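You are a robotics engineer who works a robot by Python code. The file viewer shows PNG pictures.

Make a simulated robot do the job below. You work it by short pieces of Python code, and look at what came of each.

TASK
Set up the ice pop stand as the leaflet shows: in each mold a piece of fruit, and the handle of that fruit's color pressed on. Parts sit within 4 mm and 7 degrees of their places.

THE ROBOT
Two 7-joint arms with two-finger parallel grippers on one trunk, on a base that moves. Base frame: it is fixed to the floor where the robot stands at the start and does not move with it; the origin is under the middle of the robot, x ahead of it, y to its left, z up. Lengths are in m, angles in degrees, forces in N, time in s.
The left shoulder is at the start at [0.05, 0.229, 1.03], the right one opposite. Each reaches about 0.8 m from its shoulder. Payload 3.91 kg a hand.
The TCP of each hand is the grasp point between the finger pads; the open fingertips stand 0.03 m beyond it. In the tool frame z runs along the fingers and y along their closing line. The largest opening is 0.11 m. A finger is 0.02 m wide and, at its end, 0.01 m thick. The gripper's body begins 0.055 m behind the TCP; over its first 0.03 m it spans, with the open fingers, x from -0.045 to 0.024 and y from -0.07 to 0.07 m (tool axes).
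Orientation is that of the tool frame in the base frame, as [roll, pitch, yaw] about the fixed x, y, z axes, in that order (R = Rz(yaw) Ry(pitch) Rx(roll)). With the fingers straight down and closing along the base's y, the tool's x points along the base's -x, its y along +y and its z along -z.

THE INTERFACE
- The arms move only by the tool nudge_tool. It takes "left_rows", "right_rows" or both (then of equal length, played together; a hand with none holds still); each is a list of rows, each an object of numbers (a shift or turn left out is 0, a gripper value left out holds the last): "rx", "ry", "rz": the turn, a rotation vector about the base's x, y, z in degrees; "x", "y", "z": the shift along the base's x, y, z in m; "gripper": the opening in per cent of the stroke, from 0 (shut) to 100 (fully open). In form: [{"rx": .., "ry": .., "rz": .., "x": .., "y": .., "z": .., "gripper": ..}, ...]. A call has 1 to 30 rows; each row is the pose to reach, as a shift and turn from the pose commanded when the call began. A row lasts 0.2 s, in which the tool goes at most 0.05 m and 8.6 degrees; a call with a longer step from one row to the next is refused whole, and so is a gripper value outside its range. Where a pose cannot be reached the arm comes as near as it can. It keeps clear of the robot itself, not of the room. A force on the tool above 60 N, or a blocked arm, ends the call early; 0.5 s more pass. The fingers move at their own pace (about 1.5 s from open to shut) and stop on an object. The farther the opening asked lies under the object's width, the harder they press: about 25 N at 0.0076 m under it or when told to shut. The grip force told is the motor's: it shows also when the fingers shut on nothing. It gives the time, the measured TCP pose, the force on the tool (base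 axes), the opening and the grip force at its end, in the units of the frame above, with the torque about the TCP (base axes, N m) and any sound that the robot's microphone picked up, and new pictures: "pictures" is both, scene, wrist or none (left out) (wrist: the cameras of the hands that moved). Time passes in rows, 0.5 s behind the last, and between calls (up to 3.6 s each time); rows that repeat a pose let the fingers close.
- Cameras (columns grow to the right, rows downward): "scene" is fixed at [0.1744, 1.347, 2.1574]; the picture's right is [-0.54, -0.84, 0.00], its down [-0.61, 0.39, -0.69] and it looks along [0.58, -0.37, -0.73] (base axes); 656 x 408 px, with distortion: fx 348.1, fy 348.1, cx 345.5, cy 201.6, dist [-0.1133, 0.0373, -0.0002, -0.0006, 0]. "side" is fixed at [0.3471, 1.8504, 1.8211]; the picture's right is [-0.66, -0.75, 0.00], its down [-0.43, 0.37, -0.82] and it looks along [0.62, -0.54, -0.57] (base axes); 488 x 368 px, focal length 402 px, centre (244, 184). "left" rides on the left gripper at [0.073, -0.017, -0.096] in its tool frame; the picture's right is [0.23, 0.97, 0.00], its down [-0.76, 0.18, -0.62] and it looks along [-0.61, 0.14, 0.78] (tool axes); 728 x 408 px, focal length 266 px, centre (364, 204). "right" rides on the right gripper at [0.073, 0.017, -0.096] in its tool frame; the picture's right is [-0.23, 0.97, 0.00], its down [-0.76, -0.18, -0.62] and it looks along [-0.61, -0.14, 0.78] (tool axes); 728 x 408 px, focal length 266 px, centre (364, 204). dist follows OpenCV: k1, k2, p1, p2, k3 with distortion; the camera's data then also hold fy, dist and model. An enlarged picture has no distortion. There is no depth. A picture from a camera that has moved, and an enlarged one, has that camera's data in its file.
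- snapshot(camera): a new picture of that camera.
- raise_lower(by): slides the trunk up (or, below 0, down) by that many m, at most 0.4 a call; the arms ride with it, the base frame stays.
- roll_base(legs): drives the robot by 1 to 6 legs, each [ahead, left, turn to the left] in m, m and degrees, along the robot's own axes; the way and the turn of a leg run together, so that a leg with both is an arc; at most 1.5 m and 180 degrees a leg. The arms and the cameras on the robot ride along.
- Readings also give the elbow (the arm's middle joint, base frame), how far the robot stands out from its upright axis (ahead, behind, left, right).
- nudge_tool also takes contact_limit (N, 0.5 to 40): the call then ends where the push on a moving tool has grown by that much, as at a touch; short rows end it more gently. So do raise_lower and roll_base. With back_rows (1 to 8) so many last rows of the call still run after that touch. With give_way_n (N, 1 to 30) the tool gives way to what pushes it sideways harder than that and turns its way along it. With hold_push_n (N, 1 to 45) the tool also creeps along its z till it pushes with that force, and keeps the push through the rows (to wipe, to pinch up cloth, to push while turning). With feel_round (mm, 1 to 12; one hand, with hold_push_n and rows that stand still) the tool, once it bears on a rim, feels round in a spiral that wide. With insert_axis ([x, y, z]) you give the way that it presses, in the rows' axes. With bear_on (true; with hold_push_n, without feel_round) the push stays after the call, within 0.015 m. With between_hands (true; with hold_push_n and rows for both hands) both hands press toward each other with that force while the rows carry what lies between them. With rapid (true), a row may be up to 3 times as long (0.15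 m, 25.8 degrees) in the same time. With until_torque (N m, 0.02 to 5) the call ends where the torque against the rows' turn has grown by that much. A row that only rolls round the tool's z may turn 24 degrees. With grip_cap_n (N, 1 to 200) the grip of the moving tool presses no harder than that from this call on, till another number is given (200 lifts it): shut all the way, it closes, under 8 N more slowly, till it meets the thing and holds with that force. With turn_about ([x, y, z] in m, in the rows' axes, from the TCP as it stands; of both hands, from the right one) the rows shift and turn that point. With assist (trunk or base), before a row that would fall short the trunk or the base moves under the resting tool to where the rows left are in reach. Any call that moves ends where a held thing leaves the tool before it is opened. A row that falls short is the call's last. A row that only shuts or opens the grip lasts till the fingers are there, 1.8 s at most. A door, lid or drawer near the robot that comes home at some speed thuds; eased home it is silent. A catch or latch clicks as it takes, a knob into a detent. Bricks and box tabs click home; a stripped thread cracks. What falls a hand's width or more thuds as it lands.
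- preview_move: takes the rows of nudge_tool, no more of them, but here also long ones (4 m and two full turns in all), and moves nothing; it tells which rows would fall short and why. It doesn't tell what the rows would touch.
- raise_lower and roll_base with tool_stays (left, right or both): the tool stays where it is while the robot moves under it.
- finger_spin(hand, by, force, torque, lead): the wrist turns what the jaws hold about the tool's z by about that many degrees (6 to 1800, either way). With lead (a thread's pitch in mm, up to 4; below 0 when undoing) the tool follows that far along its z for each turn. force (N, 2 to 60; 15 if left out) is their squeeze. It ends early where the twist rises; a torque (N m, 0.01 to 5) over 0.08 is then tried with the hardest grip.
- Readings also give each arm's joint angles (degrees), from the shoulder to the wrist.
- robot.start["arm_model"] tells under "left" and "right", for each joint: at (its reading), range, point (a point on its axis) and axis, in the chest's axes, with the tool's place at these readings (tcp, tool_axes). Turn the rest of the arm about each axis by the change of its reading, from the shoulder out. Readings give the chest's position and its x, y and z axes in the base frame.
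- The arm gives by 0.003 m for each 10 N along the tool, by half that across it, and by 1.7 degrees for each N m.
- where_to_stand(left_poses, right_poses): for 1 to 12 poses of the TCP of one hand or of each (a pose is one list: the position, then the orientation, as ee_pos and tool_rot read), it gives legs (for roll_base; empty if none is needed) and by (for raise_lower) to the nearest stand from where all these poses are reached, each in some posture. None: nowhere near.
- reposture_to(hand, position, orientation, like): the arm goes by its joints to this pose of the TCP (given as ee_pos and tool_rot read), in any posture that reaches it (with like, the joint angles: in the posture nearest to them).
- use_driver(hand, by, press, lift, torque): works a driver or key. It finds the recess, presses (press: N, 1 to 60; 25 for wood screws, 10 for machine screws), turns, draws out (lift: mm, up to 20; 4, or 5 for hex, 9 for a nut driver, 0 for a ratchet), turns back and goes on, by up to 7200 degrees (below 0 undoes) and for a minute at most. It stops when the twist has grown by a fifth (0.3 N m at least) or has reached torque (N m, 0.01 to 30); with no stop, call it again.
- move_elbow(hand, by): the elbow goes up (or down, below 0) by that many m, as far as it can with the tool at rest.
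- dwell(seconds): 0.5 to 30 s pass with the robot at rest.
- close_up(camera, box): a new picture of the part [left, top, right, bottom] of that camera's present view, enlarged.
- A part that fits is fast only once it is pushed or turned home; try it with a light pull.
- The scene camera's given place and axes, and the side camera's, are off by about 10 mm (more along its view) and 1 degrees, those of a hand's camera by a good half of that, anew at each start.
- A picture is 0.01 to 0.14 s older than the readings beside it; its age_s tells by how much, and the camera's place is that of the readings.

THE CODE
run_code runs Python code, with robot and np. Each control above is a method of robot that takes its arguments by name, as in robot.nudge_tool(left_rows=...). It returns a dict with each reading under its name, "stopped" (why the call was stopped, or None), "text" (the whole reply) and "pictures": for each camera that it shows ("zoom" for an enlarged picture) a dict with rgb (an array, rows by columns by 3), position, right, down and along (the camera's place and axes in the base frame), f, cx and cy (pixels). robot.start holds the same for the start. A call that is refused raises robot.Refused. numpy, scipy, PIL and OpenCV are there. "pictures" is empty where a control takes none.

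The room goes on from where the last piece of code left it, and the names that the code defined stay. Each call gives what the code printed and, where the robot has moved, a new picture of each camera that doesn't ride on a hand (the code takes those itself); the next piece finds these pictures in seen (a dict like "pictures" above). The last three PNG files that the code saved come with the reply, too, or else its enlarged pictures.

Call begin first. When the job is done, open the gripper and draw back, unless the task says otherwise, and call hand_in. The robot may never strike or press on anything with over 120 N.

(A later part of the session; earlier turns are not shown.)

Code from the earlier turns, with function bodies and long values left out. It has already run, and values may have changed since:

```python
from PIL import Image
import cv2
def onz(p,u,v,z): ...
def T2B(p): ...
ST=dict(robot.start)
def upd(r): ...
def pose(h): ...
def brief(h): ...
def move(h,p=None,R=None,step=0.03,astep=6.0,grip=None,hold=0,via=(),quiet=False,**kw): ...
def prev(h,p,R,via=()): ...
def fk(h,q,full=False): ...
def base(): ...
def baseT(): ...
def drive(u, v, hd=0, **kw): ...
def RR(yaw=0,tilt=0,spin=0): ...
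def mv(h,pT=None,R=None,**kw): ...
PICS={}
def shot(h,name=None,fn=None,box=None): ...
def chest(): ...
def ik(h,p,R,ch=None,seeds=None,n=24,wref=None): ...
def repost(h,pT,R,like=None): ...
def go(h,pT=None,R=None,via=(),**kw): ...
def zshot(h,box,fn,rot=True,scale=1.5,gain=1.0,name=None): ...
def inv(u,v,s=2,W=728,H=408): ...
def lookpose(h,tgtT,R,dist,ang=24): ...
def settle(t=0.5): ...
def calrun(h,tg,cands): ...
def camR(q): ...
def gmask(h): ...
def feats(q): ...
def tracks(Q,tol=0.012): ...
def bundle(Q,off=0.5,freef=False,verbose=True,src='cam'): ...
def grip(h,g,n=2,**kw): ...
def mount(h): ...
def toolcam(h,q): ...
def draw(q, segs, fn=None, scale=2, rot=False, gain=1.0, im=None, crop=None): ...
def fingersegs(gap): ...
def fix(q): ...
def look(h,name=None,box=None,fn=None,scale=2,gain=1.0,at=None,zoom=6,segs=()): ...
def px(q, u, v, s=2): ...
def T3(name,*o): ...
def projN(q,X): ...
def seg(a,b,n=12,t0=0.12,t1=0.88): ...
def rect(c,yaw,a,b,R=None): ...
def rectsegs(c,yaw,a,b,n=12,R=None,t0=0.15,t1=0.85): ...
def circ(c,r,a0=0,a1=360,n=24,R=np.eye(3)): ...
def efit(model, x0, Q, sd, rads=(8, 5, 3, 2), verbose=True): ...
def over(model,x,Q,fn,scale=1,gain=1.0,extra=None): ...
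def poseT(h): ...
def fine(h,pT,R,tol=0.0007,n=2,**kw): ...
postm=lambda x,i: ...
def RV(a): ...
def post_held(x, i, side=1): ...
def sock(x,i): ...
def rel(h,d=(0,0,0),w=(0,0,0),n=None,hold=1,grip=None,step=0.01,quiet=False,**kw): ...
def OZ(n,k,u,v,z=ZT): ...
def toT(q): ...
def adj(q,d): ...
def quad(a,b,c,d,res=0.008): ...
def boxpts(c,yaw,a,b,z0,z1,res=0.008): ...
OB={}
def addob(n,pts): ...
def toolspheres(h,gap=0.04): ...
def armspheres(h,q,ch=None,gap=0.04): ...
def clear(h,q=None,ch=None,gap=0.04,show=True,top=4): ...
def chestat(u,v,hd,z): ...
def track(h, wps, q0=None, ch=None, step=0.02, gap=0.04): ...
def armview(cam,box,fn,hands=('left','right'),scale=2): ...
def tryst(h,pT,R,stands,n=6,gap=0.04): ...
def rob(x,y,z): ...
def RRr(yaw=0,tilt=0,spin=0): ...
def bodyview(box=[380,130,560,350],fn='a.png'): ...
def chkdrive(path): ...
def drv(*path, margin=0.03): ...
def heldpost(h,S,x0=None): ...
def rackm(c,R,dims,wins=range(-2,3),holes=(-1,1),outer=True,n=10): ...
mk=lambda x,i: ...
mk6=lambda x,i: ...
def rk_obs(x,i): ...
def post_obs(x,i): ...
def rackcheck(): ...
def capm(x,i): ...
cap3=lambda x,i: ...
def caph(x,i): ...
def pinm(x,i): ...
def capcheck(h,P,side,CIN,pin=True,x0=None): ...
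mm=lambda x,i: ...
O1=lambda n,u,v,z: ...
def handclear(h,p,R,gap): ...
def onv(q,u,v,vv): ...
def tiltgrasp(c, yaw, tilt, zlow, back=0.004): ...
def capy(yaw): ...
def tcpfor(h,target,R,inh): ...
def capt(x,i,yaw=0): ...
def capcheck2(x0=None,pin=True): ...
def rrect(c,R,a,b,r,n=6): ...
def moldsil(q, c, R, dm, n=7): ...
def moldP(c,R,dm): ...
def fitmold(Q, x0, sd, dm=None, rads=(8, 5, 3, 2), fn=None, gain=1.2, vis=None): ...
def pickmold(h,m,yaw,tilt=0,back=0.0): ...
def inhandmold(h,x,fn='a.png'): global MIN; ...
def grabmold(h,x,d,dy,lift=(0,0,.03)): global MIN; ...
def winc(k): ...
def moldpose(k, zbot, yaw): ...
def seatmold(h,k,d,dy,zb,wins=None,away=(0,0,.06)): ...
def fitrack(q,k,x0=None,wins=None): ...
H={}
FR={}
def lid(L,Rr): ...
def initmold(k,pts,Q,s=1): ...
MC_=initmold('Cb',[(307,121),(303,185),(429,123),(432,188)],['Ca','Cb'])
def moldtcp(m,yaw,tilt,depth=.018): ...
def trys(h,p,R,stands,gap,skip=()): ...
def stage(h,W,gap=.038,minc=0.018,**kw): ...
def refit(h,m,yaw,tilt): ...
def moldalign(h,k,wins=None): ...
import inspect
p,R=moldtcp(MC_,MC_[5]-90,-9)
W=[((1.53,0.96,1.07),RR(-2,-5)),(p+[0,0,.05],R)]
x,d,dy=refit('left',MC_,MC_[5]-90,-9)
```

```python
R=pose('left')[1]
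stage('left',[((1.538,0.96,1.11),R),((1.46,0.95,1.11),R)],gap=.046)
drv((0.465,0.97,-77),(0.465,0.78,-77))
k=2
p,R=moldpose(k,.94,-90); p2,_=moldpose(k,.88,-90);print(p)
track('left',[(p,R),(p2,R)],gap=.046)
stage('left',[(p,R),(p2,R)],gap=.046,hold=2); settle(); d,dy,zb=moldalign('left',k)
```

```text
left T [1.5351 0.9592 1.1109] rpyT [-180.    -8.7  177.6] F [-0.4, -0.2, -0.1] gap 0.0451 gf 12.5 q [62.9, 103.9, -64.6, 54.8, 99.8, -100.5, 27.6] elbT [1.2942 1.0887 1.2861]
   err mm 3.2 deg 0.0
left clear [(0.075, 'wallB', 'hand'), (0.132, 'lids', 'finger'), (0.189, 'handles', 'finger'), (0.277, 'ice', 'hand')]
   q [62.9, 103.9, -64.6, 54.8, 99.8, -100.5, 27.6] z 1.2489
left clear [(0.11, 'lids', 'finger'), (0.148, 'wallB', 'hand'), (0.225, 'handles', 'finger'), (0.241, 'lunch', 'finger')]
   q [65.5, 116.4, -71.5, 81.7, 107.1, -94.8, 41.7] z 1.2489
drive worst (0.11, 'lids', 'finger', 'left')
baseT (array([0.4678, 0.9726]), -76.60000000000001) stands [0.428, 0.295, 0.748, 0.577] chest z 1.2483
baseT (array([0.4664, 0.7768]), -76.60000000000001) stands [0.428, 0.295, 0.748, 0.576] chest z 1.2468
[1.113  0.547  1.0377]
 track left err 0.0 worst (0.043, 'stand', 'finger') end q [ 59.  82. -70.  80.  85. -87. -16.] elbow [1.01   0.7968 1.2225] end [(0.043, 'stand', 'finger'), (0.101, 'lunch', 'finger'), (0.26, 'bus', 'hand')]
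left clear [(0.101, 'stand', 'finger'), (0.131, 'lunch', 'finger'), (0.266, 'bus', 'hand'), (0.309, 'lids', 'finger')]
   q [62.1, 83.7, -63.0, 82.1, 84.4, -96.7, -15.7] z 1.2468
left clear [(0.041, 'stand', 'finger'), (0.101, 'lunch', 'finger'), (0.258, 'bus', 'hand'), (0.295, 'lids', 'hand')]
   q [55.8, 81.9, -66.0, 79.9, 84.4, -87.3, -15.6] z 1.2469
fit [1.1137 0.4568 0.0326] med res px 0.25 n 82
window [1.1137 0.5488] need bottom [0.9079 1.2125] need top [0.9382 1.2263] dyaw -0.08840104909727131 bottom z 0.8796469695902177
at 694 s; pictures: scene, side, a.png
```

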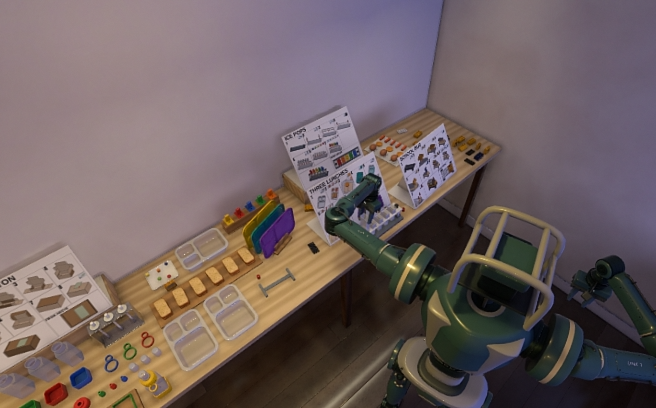

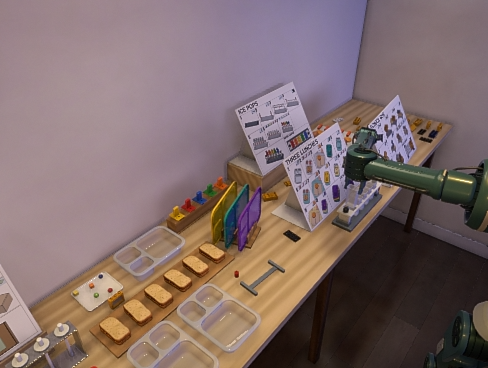

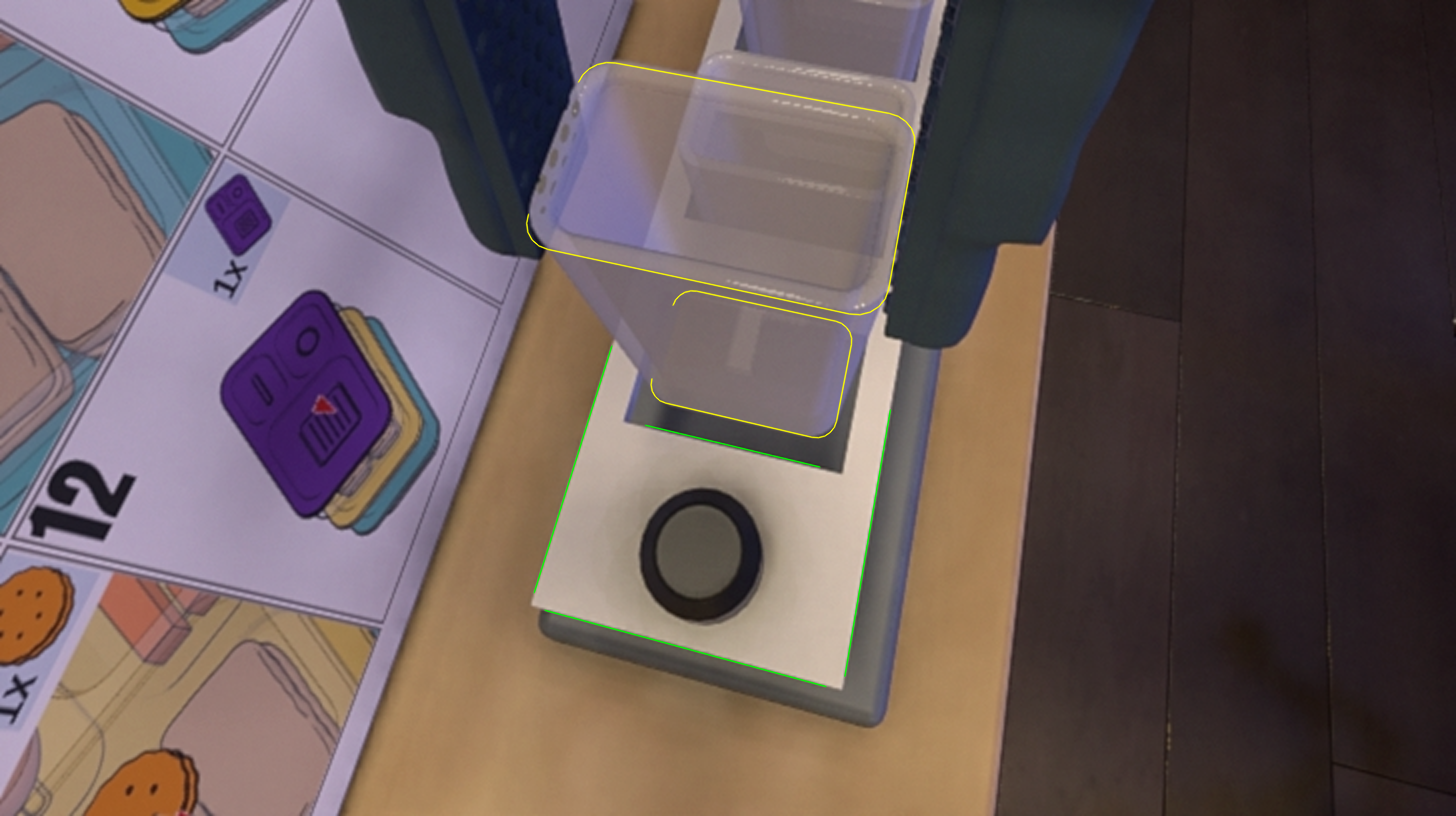

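```python
seatmold('left',k,d,dy,zb)
```

```text
left [1.1134 0.5479 0.933 ] [179.4  -8.4  90.1] F_T [-0.  -0.7 -0.3] M_T [0.01 0.02 0.01] gap 0.0451
fit [1.1138 0.4576 0.0625] med res px 0.26 n 80
window [1.1137 0.5496] need bottom [-0.3773 -1.17  ] need top [-0.338  -1.1377] dyaw -0.09285600353398138 bottom z 0.8352367595245849
STOPPED: stopped in row 15 (left hand): the force on the tool changed by as much as was asked; the commanded pose now lies on the row's line, as far along as the tool got
left [1.1133 0.5468 0.9138] [179.4  -8.4  90.1] F_T [-0.3  0.9 -1.1] M_T [-0.03  0.   -0.01] gap 0.0451
mold top z 0.9001092487269938
left gap 0.0634 gf 0.0 F [-0.5, 0.1, 0.5]
left [1.1136 0.5464 0.9734] [179.4  -8.4  90.1] F_T [-0.1  0.8  0.2] M_T [-0.   -0.01  0.01] gap 0.0634
at 705 s; pictures: scene, side, a.png, b.png
```

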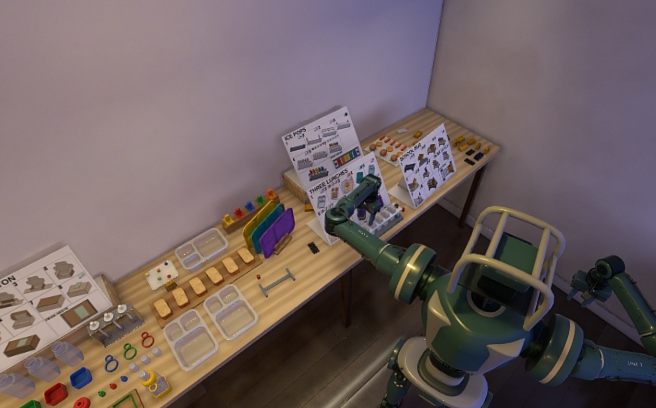

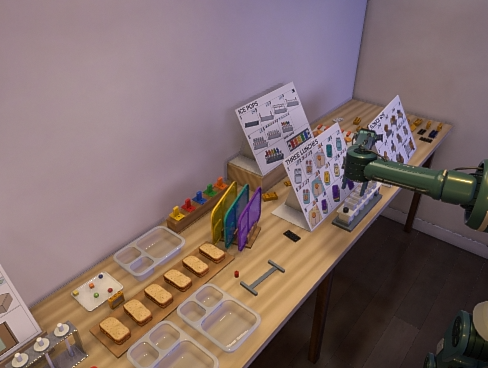

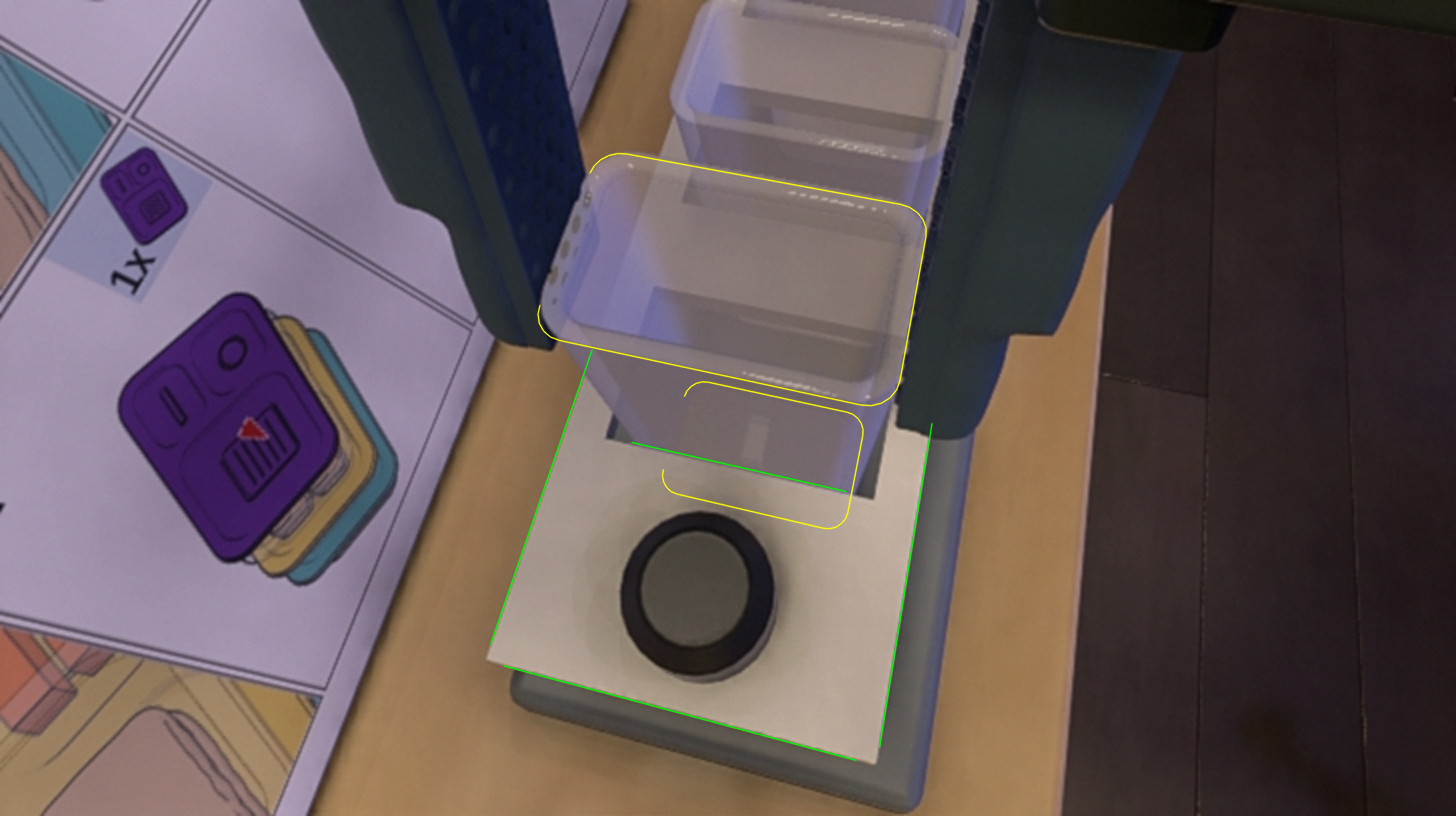

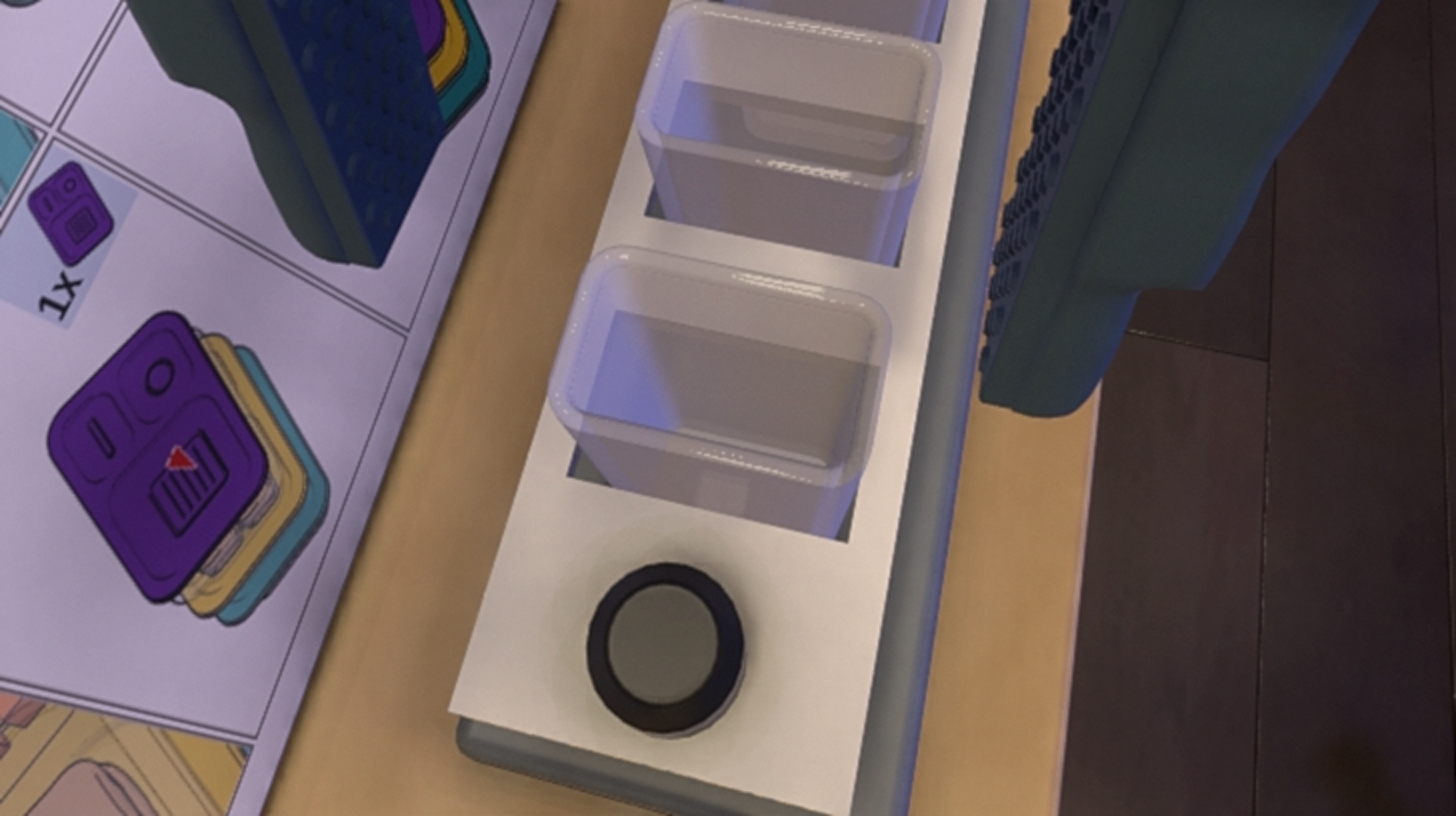

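```python
print(list(PICS.keys()));print(FR);print(H)
import os;print(os.listdir('.'))
```

```text
['L0', 'L1', 'L2', 'L3', 'L4', 'b1', 'sL1', 'sR1', 'b2', 'sL2', 'sR2', 'k1', 'k2', 'k3', 'p1a', 'mAa', 'mBa', 'rRa', 'p1b', 'mAb', 'rLb', 'k4', 'p1c', 'p1d', 'i1', 'i2', 'i3', 'i4', 'i5', 'r1', 'r2', 'r3', 'p2b', 'p2c', 'c2a', 'p2d', 'c2b', 'i6', 'rk1', 'rk2', 'o0', 'o1', 'o2', 'o3', 'o4', 'o5', 'c1a', 'c1b', 'c1c', 'c1d', 'cc', 'cc1', 'leg1', 'leg2', 'c2c', 'c2d', 'c2e', 'c2f', 'cc2', 'cc3', 'cc4', 'cc5', 'mm', 'mh', 'rk', 'ms', 'v1', 'v2', 'v3', 'Ca', 'Ha', 'Cb', 'Db', 'Hb', 'Da', 'Ea', 'Hc', 'd0', 'c0', 'c1']
{'yellow': array([1.6145, 1.4382, 0.8133]), 'orange': array([1.6009, 1.3876, 0.8133]), 'blue': array([1.6148, 1.3461, 0.8099]), 'green': array([1.5569, 1.403 , 0.8112]), 'red': array([1.5399, 1.3626, 0.8106])}
{'yellow': array([1.6084, 1.002 , 0.9   ]), 'red': array([1.6102, 0.9373, 0.8993]), 'blue': array([1.6119, 0.8728, 0.8988]), 'green': array([1.6134, 0.8077, 0.8988]), 'orange': array([1.6152, 0.7458, 0.8988])}
['now.json', '.link', '.new', 'a.png', '.mark', 'c.png', '.shown', 'printed.txt', 'pics', 'b.png']
at 705 s; pictures: none, as the robot has not moved
```

```python
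for k in ['L0','L1','L2','L3','L4']: print(k,PICS[k]['rgb'].shape,PICS[k]['f'],PICS[k].get('hand'))
ims=[]
for k in ['L1','L2','L3','L4']:
    im=PICS[k]['rgb'];ims.append(cv2.resize(im,(728,408)))
Image.fromarray(np.vstack([np.hstack(ims[:2]),np.hstack(ims[2:])])).save('a.png')
print(sorted(os.listdir('pics'))[:10],len(os.listdir('pics')))
```

```text
L0 (408, 728, 3) 266.0 left
L1 (408, 728, 3) 266.0 left
L2 (408, 728, 3) 266.0 left
L3 (408, 728, 3) 266.0 left
L4 (408, 728, 3) 266.0 left
['000_left.json', '000_left.png', '000_right.json', '000_right.png', '000_scene.json', '000_scene.png', '000_side.json', '000_side.png', '001_scene.json', '001_scene.png'] 856
at 705 s; pictures: a.png
```

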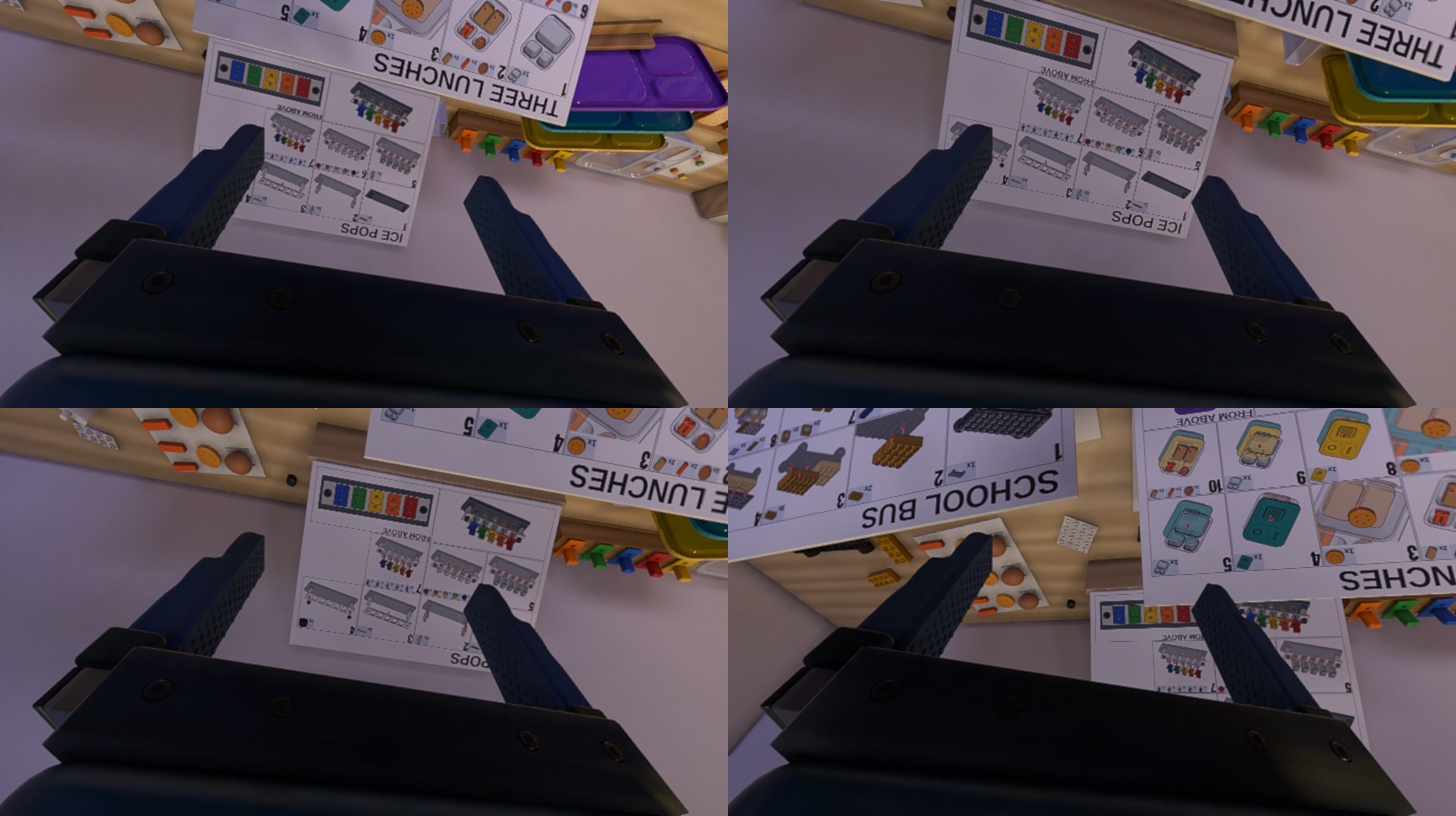

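```python
z=[f for f in sorted(os.listdir('pics')) if 'zoom' in f and f.endswith('png')][:24];print(z)
ims=[cv2.resize(np.array(Image.open('pics/'+f).convert('RGB')),(364,204))[::-1,::-1] for f in z]
Image.fromarray(np.vstack([np.hstack(ims[i*4:i*4+4]) for i in range(6)])).save('a.png')
```

```text
['002_zoom.png', '003_zoom.png', '004_zoom.png', '005_zoom.png', '006_zoom.png', '007_zoom.png', '008_zoom.png', '009_zoom.png', '010_zoom.png', '011_zoom.png', '012_zoom.png', '013_zoom.png', '014_zoom.png', '028_zoom.png', '047_zoom.png', '048_zoom.png', '049_zoom.png', '050_zoom.png', '051_zoom.png', '052_zoom.png', '056_zoom.png', '061_zoom.png', '206_zoom.png', '209_zoom.png']
at 705 s; pictures: a.png
```

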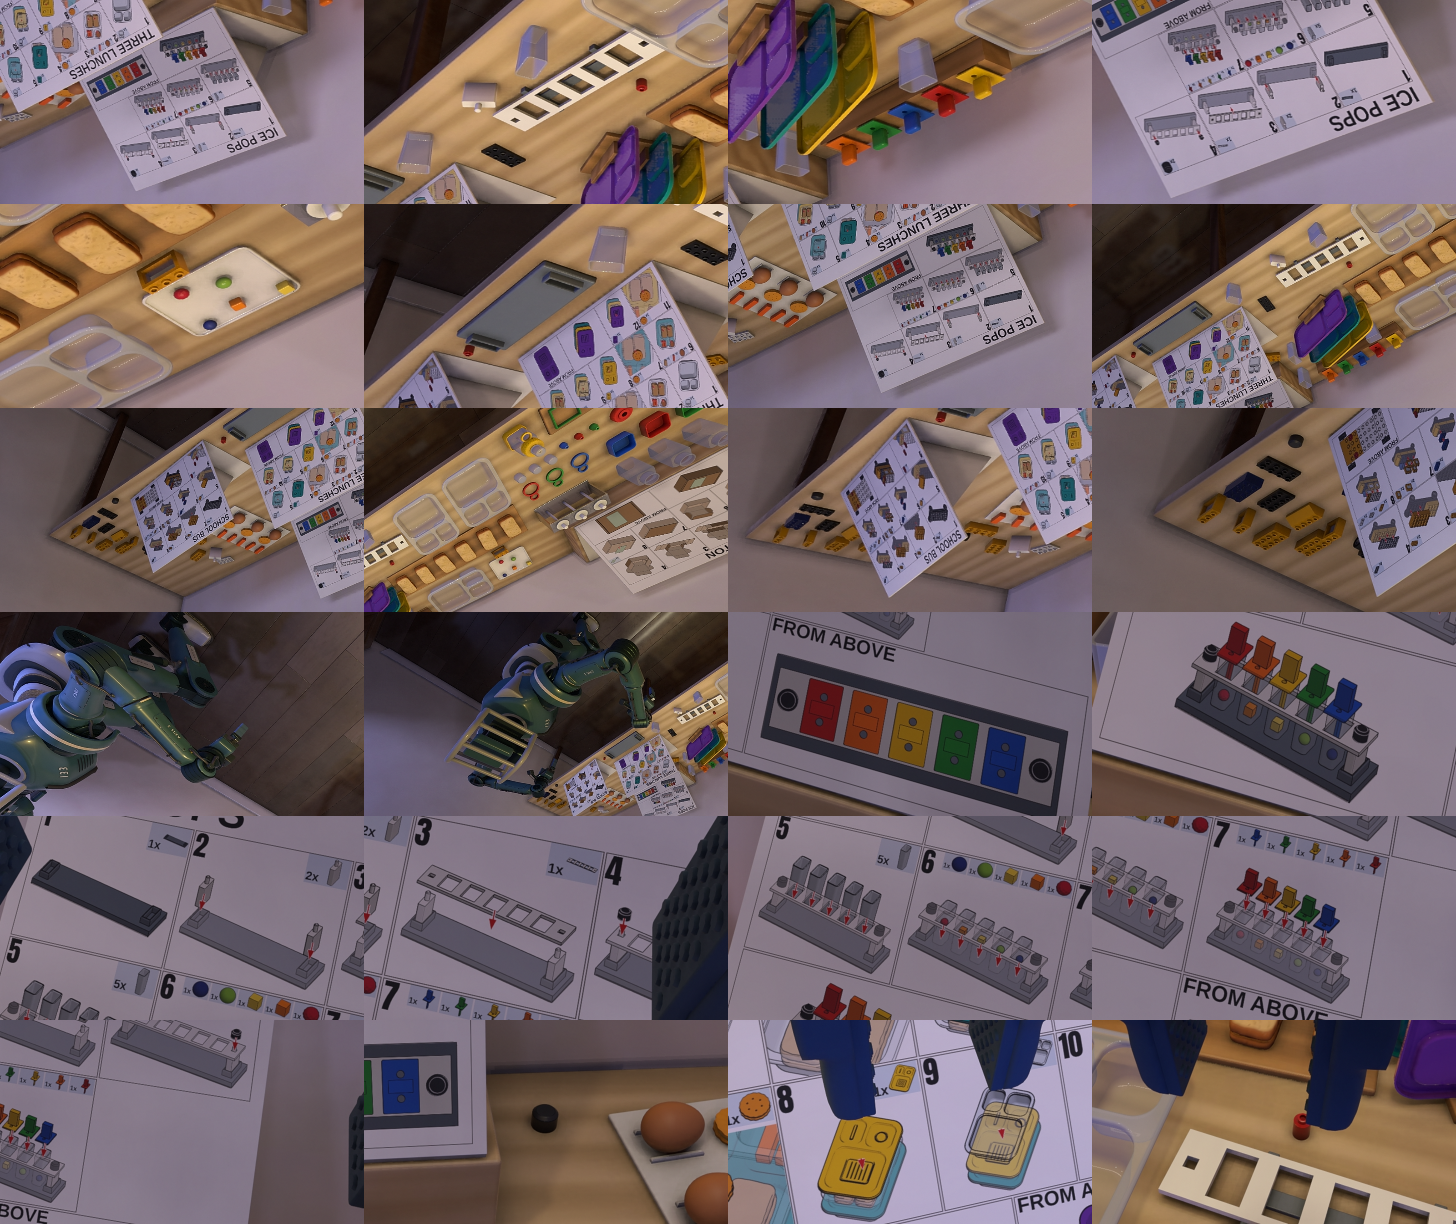

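View pics/048_zoom.png

```text
The path pics/048_zoom.png is not an absolute path, it should start with `/`. Maybe you meant /pics/048_zoom.png?
```

```python
ims=[cv2.resize(np.clip(np.array(Image.open('pics/%s_zoom.png'%f).convert('RGB'))*1.5,0,255).astype(np.uint8),None,fx=2,fy=2,interpolation=cv2.INTER_CUBIC)[::-1,::-1] for f in ('048','051')]
Image.fromarray(ims[0]).save('a.png');Image.fromarray(ims[1]).save('b.png')
```

```text
at 705 s; pictures: a.png, b.png
```

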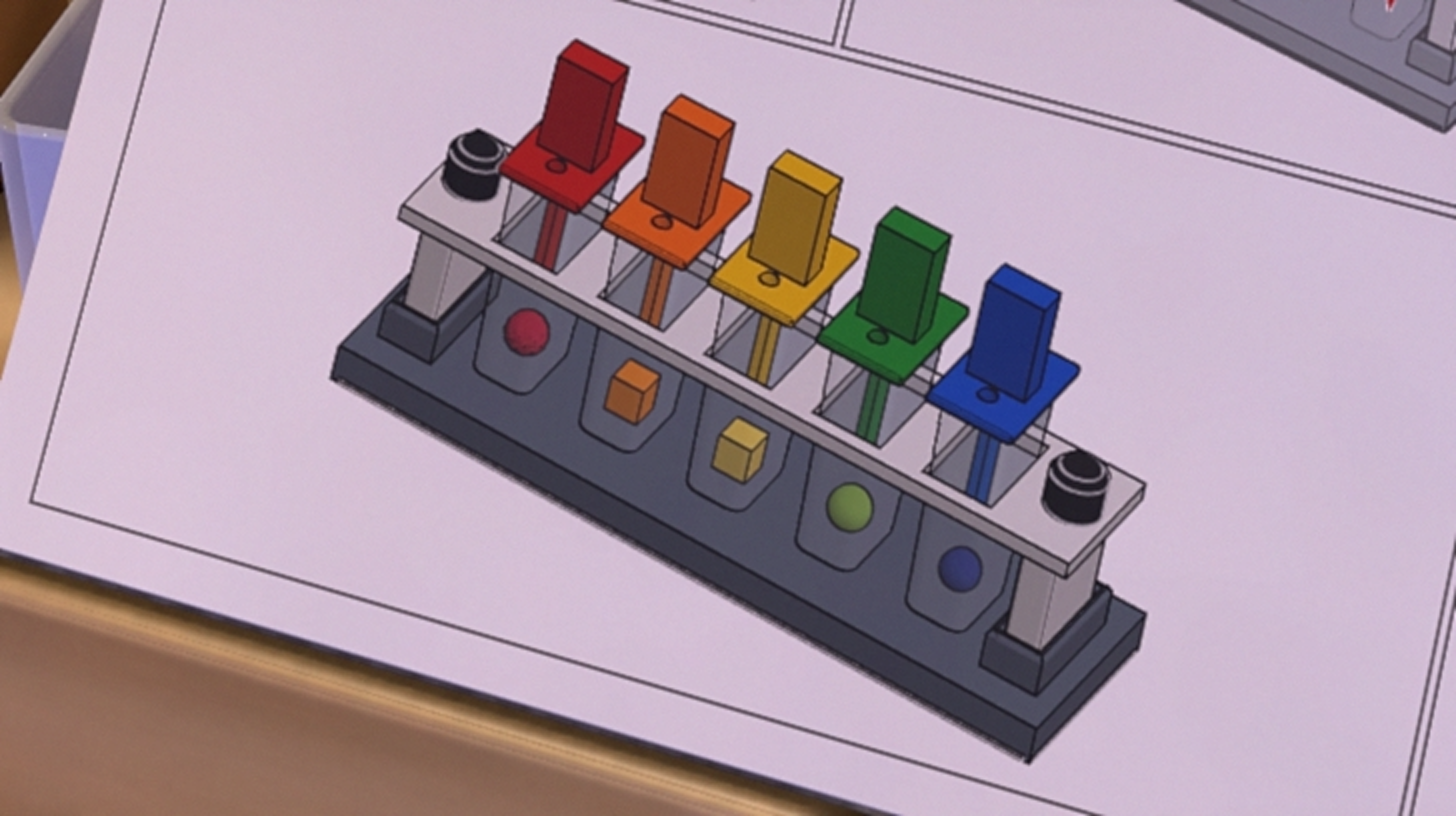

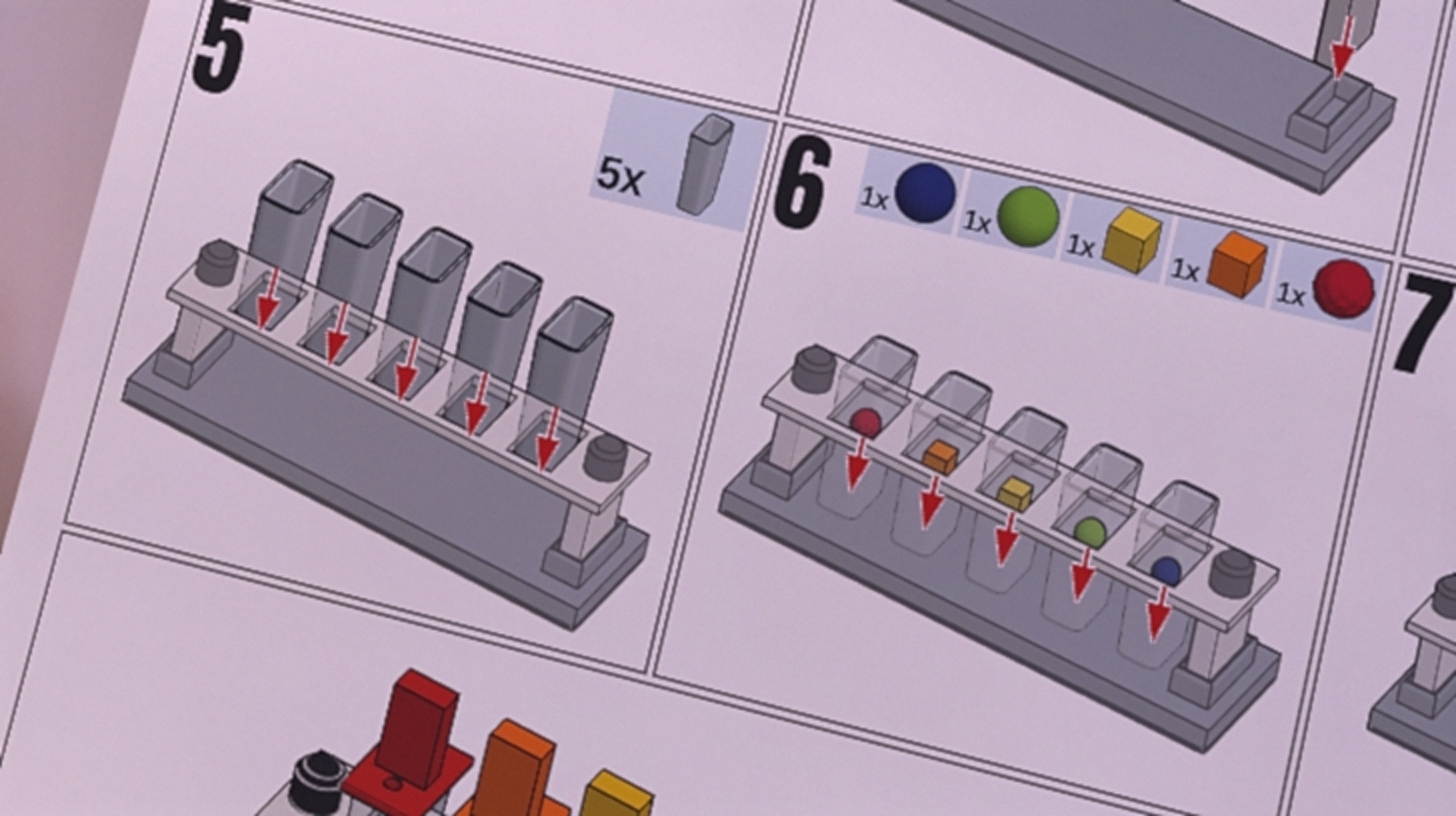

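```python
W=[((1.11,0.57,1.05),RR(-85,0)),((1.14,0.78,1.10),RR(-2,5))]
stage('left',W,gap=.062,grip=36)
drv((0.466,1.30,-77))
settle();look('left','f0',fn='a.png')
drv((0.66,1.30,-77))
settle();look('left','f1',fn='b.png')
```

```text
left clear [(0.114, 'stand', 'finger'), (0.133, 'lunch', 'finger'), (0.293, 'lids', 'finger'), (0.307, 'bus', 'hand')]
   q [56.0, 94.4, -60.0, 90.3, 92.5, -85.8, -11.8] z 1.2468
left clear [(0.169, 'lunch', 'finger'), (0.219, 'stand', 'finger'), (0.228, 'lids', 'finger'), (0.399, 'ice', 'finger')]
   q [58.3, 129.3, -74.8, 99.4, 104.4, -73.8, 46.1] z 1.2503
drive worst (0.184, 'lunch', 'finger', 'left')
baseT (array([0.4682, 1.3047]), -76.4) stands [0.429, 0.295, 0.7, 0.576] chest z 1.2508
drive worst (0.279, 'lids', 'finger', 'left')
baseT (array([0.6548, 1.3007]), -76.7) stands [0.428, 0.295, 0.7, 0.576] chest z 1.2508
at 716 s; pictures: scene, side, a.png, b.png
```

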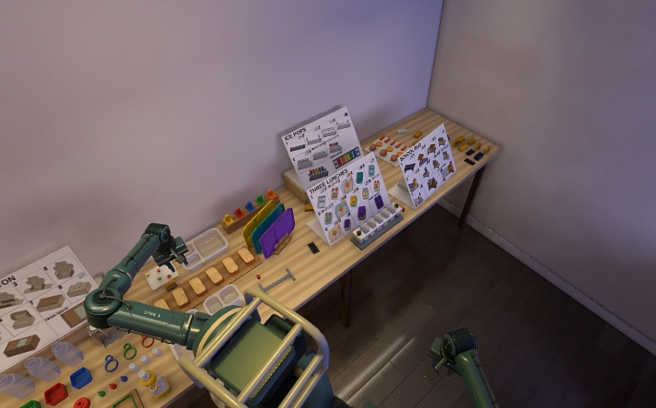

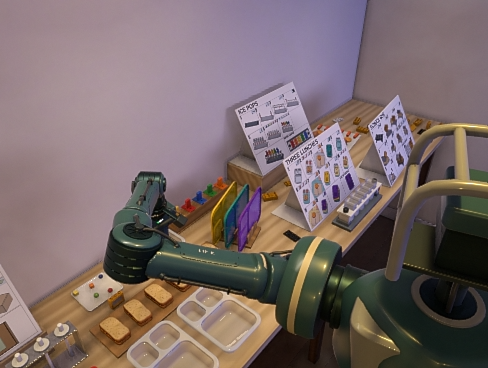

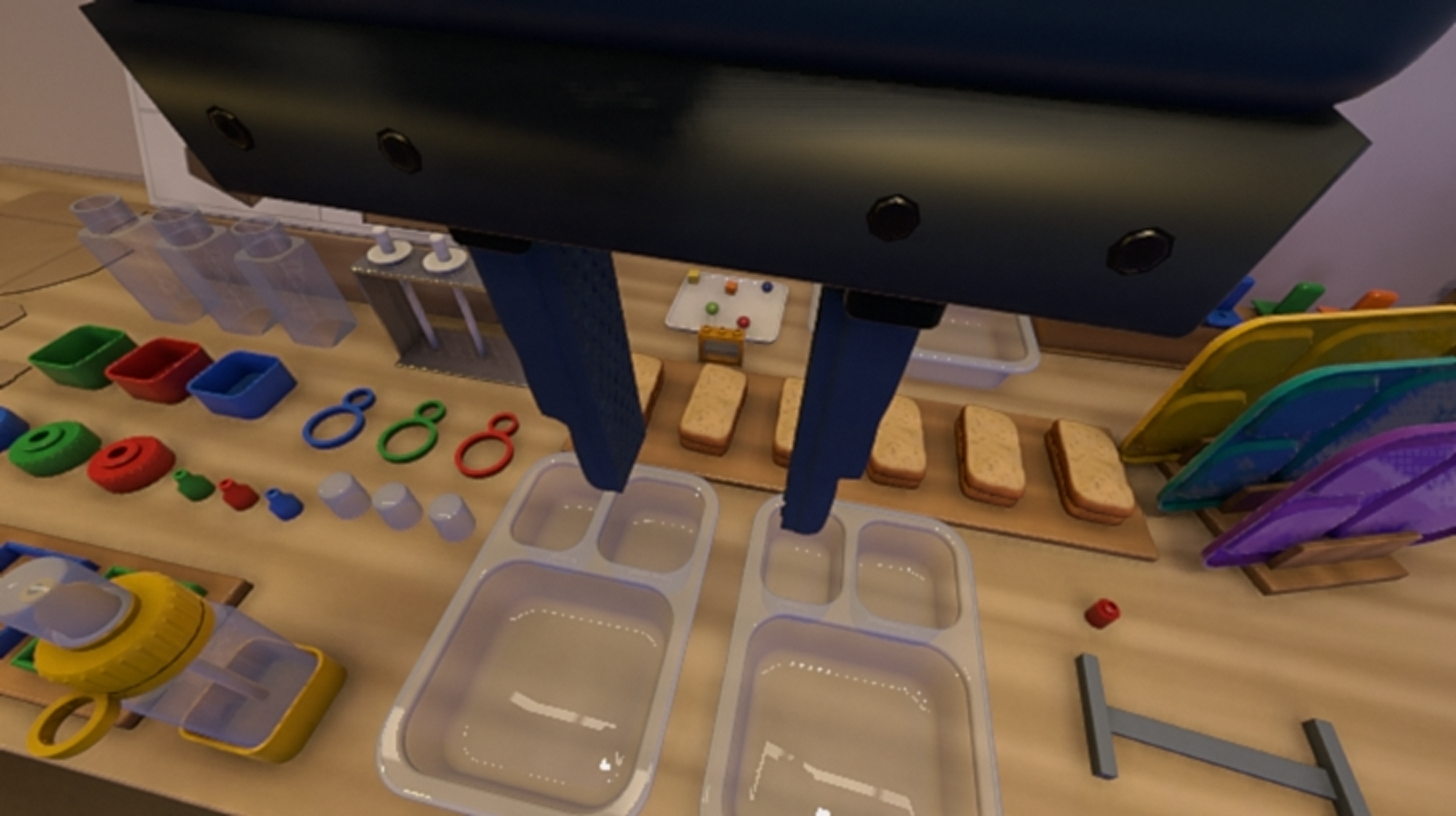

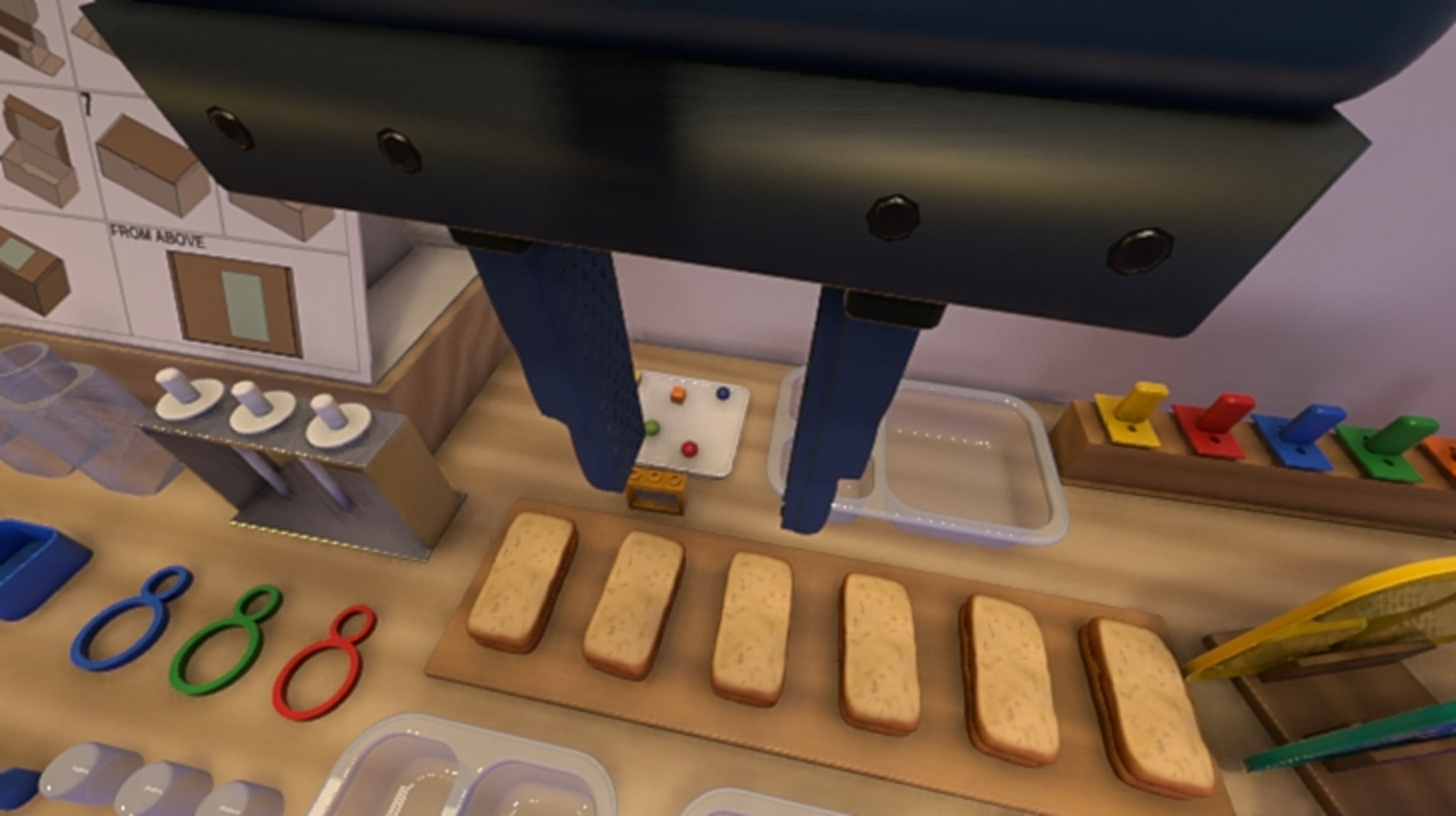

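```python
T3('straw',('f1',240,388),('f0',436,240));T3('straw',('f1',168,377),('f0',381,233))
for n,a in dict(hb=(428,558),hb2=(466,494),box=(432,455),box2=(512,345)).items(): print(n,onz(*px(PICS['f1'],*a),.803))
for n,a in dict(leaf=(372,383),boxt=(380,393),ht=(366,466)).items(): print(n,onz(*px(PICS['f1'],*a),.89))
T3('window',('f1',657,477),('f0',720,330),('c0',60,560))
for n,a in dict(w1=(628,506),w2=(684,514)).items(): print(n,onz(*px(PICS['f1'],*a),.803))
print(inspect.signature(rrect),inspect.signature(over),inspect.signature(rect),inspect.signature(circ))
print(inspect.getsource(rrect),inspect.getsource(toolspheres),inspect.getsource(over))
for k,pts in dict(c0=[(330,393),(183,575),(490,668),(598,455)],f1=[(768,470),(1040,545),(1068,510),(1020,398)]).items():
    for z in(.84,.85): print(k,z,[np.round(onz(*px(PICS[k],*a),z)[:2],3) for a in pts])
```

```text
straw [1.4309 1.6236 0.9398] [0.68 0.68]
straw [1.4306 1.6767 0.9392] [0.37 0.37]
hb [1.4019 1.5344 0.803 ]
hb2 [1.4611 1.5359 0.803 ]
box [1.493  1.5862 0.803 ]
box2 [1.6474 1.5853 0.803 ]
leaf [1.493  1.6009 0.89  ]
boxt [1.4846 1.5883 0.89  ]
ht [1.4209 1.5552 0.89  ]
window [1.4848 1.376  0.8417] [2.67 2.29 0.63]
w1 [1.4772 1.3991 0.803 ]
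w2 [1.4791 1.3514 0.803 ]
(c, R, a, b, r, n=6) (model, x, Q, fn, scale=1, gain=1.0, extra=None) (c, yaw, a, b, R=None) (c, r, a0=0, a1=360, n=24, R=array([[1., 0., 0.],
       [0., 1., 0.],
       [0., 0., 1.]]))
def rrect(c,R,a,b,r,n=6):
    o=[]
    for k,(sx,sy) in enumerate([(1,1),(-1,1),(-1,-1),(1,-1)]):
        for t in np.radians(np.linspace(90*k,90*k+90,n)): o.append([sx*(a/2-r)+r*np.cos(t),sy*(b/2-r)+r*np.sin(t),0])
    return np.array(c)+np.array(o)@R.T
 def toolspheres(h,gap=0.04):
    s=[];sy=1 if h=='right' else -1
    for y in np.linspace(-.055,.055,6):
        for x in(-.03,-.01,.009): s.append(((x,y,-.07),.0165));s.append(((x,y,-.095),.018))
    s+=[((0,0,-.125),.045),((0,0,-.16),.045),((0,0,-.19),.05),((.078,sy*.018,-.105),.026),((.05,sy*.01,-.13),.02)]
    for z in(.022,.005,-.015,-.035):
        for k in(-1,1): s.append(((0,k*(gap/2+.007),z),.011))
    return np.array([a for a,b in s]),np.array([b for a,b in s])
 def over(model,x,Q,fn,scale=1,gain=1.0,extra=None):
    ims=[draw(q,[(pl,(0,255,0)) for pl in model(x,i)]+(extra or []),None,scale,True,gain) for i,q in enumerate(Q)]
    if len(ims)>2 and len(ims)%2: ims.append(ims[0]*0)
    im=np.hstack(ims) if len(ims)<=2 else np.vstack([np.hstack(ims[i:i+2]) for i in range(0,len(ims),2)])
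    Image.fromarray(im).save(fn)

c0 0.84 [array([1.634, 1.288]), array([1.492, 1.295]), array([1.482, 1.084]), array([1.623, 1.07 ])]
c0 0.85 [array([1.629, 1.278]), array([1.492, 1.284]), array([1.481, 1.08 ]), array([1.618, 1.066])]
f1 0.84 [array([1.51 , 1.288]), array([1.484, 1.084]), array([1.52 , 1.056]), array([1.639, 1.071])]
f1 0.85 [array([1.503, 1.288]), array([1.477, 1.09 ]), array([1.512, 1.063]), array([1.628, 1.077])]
at 716 s; pictures: none, as the robot has not moved
```

```python
addob('lbox',boxpts((1.56,1.178),0,.16,.24,.803,.853));addob('window',boxpts((1.486,1.376),0,.018,.052,.803,.847,.004))
addob('straws',boxpts((1.43,1.63),0,.062,.19,.803,.945));addob('sand',boxpts((1.385,1.25),0,.13,.47,.803,.838))
addob('bottle',boxpts((1.1,1.58),0,.12,.12,.803,.98))
addob('cbox',np.vstack([boxpts((1.584,1.8),0,.2,.43,.803,.892),quad(*map(np.array,[(1.49,1.598,.89),(1.49,2.0,.89),(1.645,2.0,1.16),(1.645,1.598,1.16)]),.008)]))
for n in ('blue','yellow'):
  for t in (0,10,20):
    p,R=tiltgrasp(FR[n],0,t,.807,0);print(n,t);trys('left',p,R,[(0.775,1.38,-77,1.25),(0.775,1.38,-77,1.17)],.03)
```

```text
blue 0
hand [1.6148 1.3461 0.837 ] [(0.015, 'lbox'), (0.025, 'wallB'), (0.08, 'window')]
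   (0.775, 1.38, -77, 1.25) none
   (0.775, 1.38, -77, 1.17) none
blue 10
hand [1.6096 1.3461 0.8383] [(0.015, 'lbox'), (0.047, 'wallB'), (0.06, 'window')]
   (0.775, 1.38, -77, 1.25) [ 29.  67. -51.  10. 104. -57.  10.] [1.2986 1.3698 1.1375] [(0.065, 'wallB'), (0.131, 'lbox')]
   (0.775, 1.38, -77, 1.25) [ 27.  66. -36.  10.  91. -58.  10.] [1.2981 1.37   1.1363] [(0.065, 'wallB'), (0.131, 'lbox')]
   (0.775, 1.38, -77, 1.17) [ 15.  87. -53.  40. 115. -56.  24.] [1.3148 1.4333 1.1447] [(0.065, 'wallB'), (0.131, 'lbox')]
   (0.775, 1.38, -77, 1.17) [  8.  87. -44.  40. 113. -56.  25.] [1.3144 1.4345 1.143 ] [(0.065, 'wallB'), (0.131, 'lbox')]
blue 20
hand [1.6046 1.3461 0.8386] [(0.015, 'lbox'), (0.041, 'window'), (0.06, 'sand')]
   (0.775, 1.38, -77, 1.25) [ 10.  82. -59.  44. 109. -35.  35.] [1.3109 1.4309 1.1929] [(0.102, 'wallB'), (0.123, 'lbox')]
   (0.775, 1.38, -77, 1.25) [  1.  81. -45.  44. 104. -36.  36.] [1.3088 1.4365 1.1873] [(0.102, 'wallB'), (0.123, 'lbox')]
   (0.775, 1.38, -77, 1.17) [ 27.  96. -75.  58. 109. -38.  40.] [1.3118 1.4526 1.182 ] [(0.102, 'wallB'), (0.123, 'lbox')]
yellow 0
hand [1.6145 1.4382 0.837 ] [(0.026, 'wallB'), (0.076, 'cbox'), (0.079, 'window')]
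   (0.775, 1.38, -77, 1.25) none
   (0.775, 1.38, -77, 1.17) none
yellow 10
hand [1.6092 1.4382 0.8383] [(0.047, 'wallB'), (0.059, 'window'), (0.076, 'cbox')]
   (0.775, 1.38, -77, 1.25) [ 14.  71. -67.   8. 141. -55.  -3.] [1.2971 1.4115 1.1366] [(0.067, 'wallB'), (0.109, 'straws')]
   (0.775, 1.38, -77, 1.25) [ 17.  71. -85.   8. 156. -55.  -4.] [1.2971 1.4112 1.1365] [(0.067, 'wallB'), (0.11, 'straws')]
   (0.775, 1.38, -77, 1.17) [ 35.  93. -97.  39. 145. -49.   7.] [1.3118 1.4537 1.1675] [(0.066, 'wallB'), (0.111, 'cbox')]
yellow 20
hand [1.6042 1.4382 0.8386] [(0.04, 'window'), (0.059, 'sand'), (0.065, 'wallB')]
   (0.775, 1.38, -77, 1.25) [-39.  83. -21.  43. 132. -29.  15.] [1.3055 1.4647 1.2044] [(0.094, 'straws'), (0.103, 'wallB')]
   (0.775, 1.38, -77, 1.25) [-25.  86. -42.  43. 143. -27.  11.] [1.309  1.4542 1.2098] [(0.095, 'straws'), (0.103, 'wallB')]
   (0.775, 1.38, -77, 1.17) [  53.  102. -108.   57.  124.  -33.   23.] [1.3001 1.4899 1.1919] [(0.092, 'straws'), (0.103, 'wallB')]
at 716 s; pictures: none, as the robot has not moved
```

```python
drv((0.655,1.39,-77),(0.775,1.39,-77))
r=upd(robot.raise_lower(by=-0.06));print(ST['chest position'],poseT('left')[0])
W=[((1.53,1.39,0.98),RR(0,10))]
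track('left',W,gap=.04);stage('left',W,gap=.04,hold=1);settle()
look('left','t0',fn='a.png');q=look('left','t0z',at=(1.58,1.39,.81),zoom=3,fn='b.png')
```

```text
drive worst (0.166, 'straws', 'finger', 'left')
baseT (array([0.6558, 1.3901]), -76.9) stands [0.428, 0.295, 0.7, 0.576] chest z 1.2506
baseT (array([0.7726, 1.3859]), -77.2) stands [0.428, 0.295, 0.701, 0.575] chest z 1.2513
[0.5359, 1.4945, 1.1915] [1.4477 1.3885 1.0405]
 track left err 0.0 worst (0.107, 'window', 'finger') end q [ 59. 117. -84.  81. 101. -64.  41.] elbow [1.2619 1.5545 1.257 ] end [(0.107, 'window', 'finger'), (0.113, 'lbox', 'finger'), (0.126, 'wallB', 'hand')]
left clear [(0.107, 'window', 'finger'), (0.112, 'lbox', 'finger'), (0.126, 'wallB', 'hand'), (0.13, 'straws', 'finger')]
   q [58.4, 116.7, -83.0, 80.6, 101.0, -64.1, 41.4] z 1.1915
at 723 s; pictures: scene, side, a.png, b.png
```

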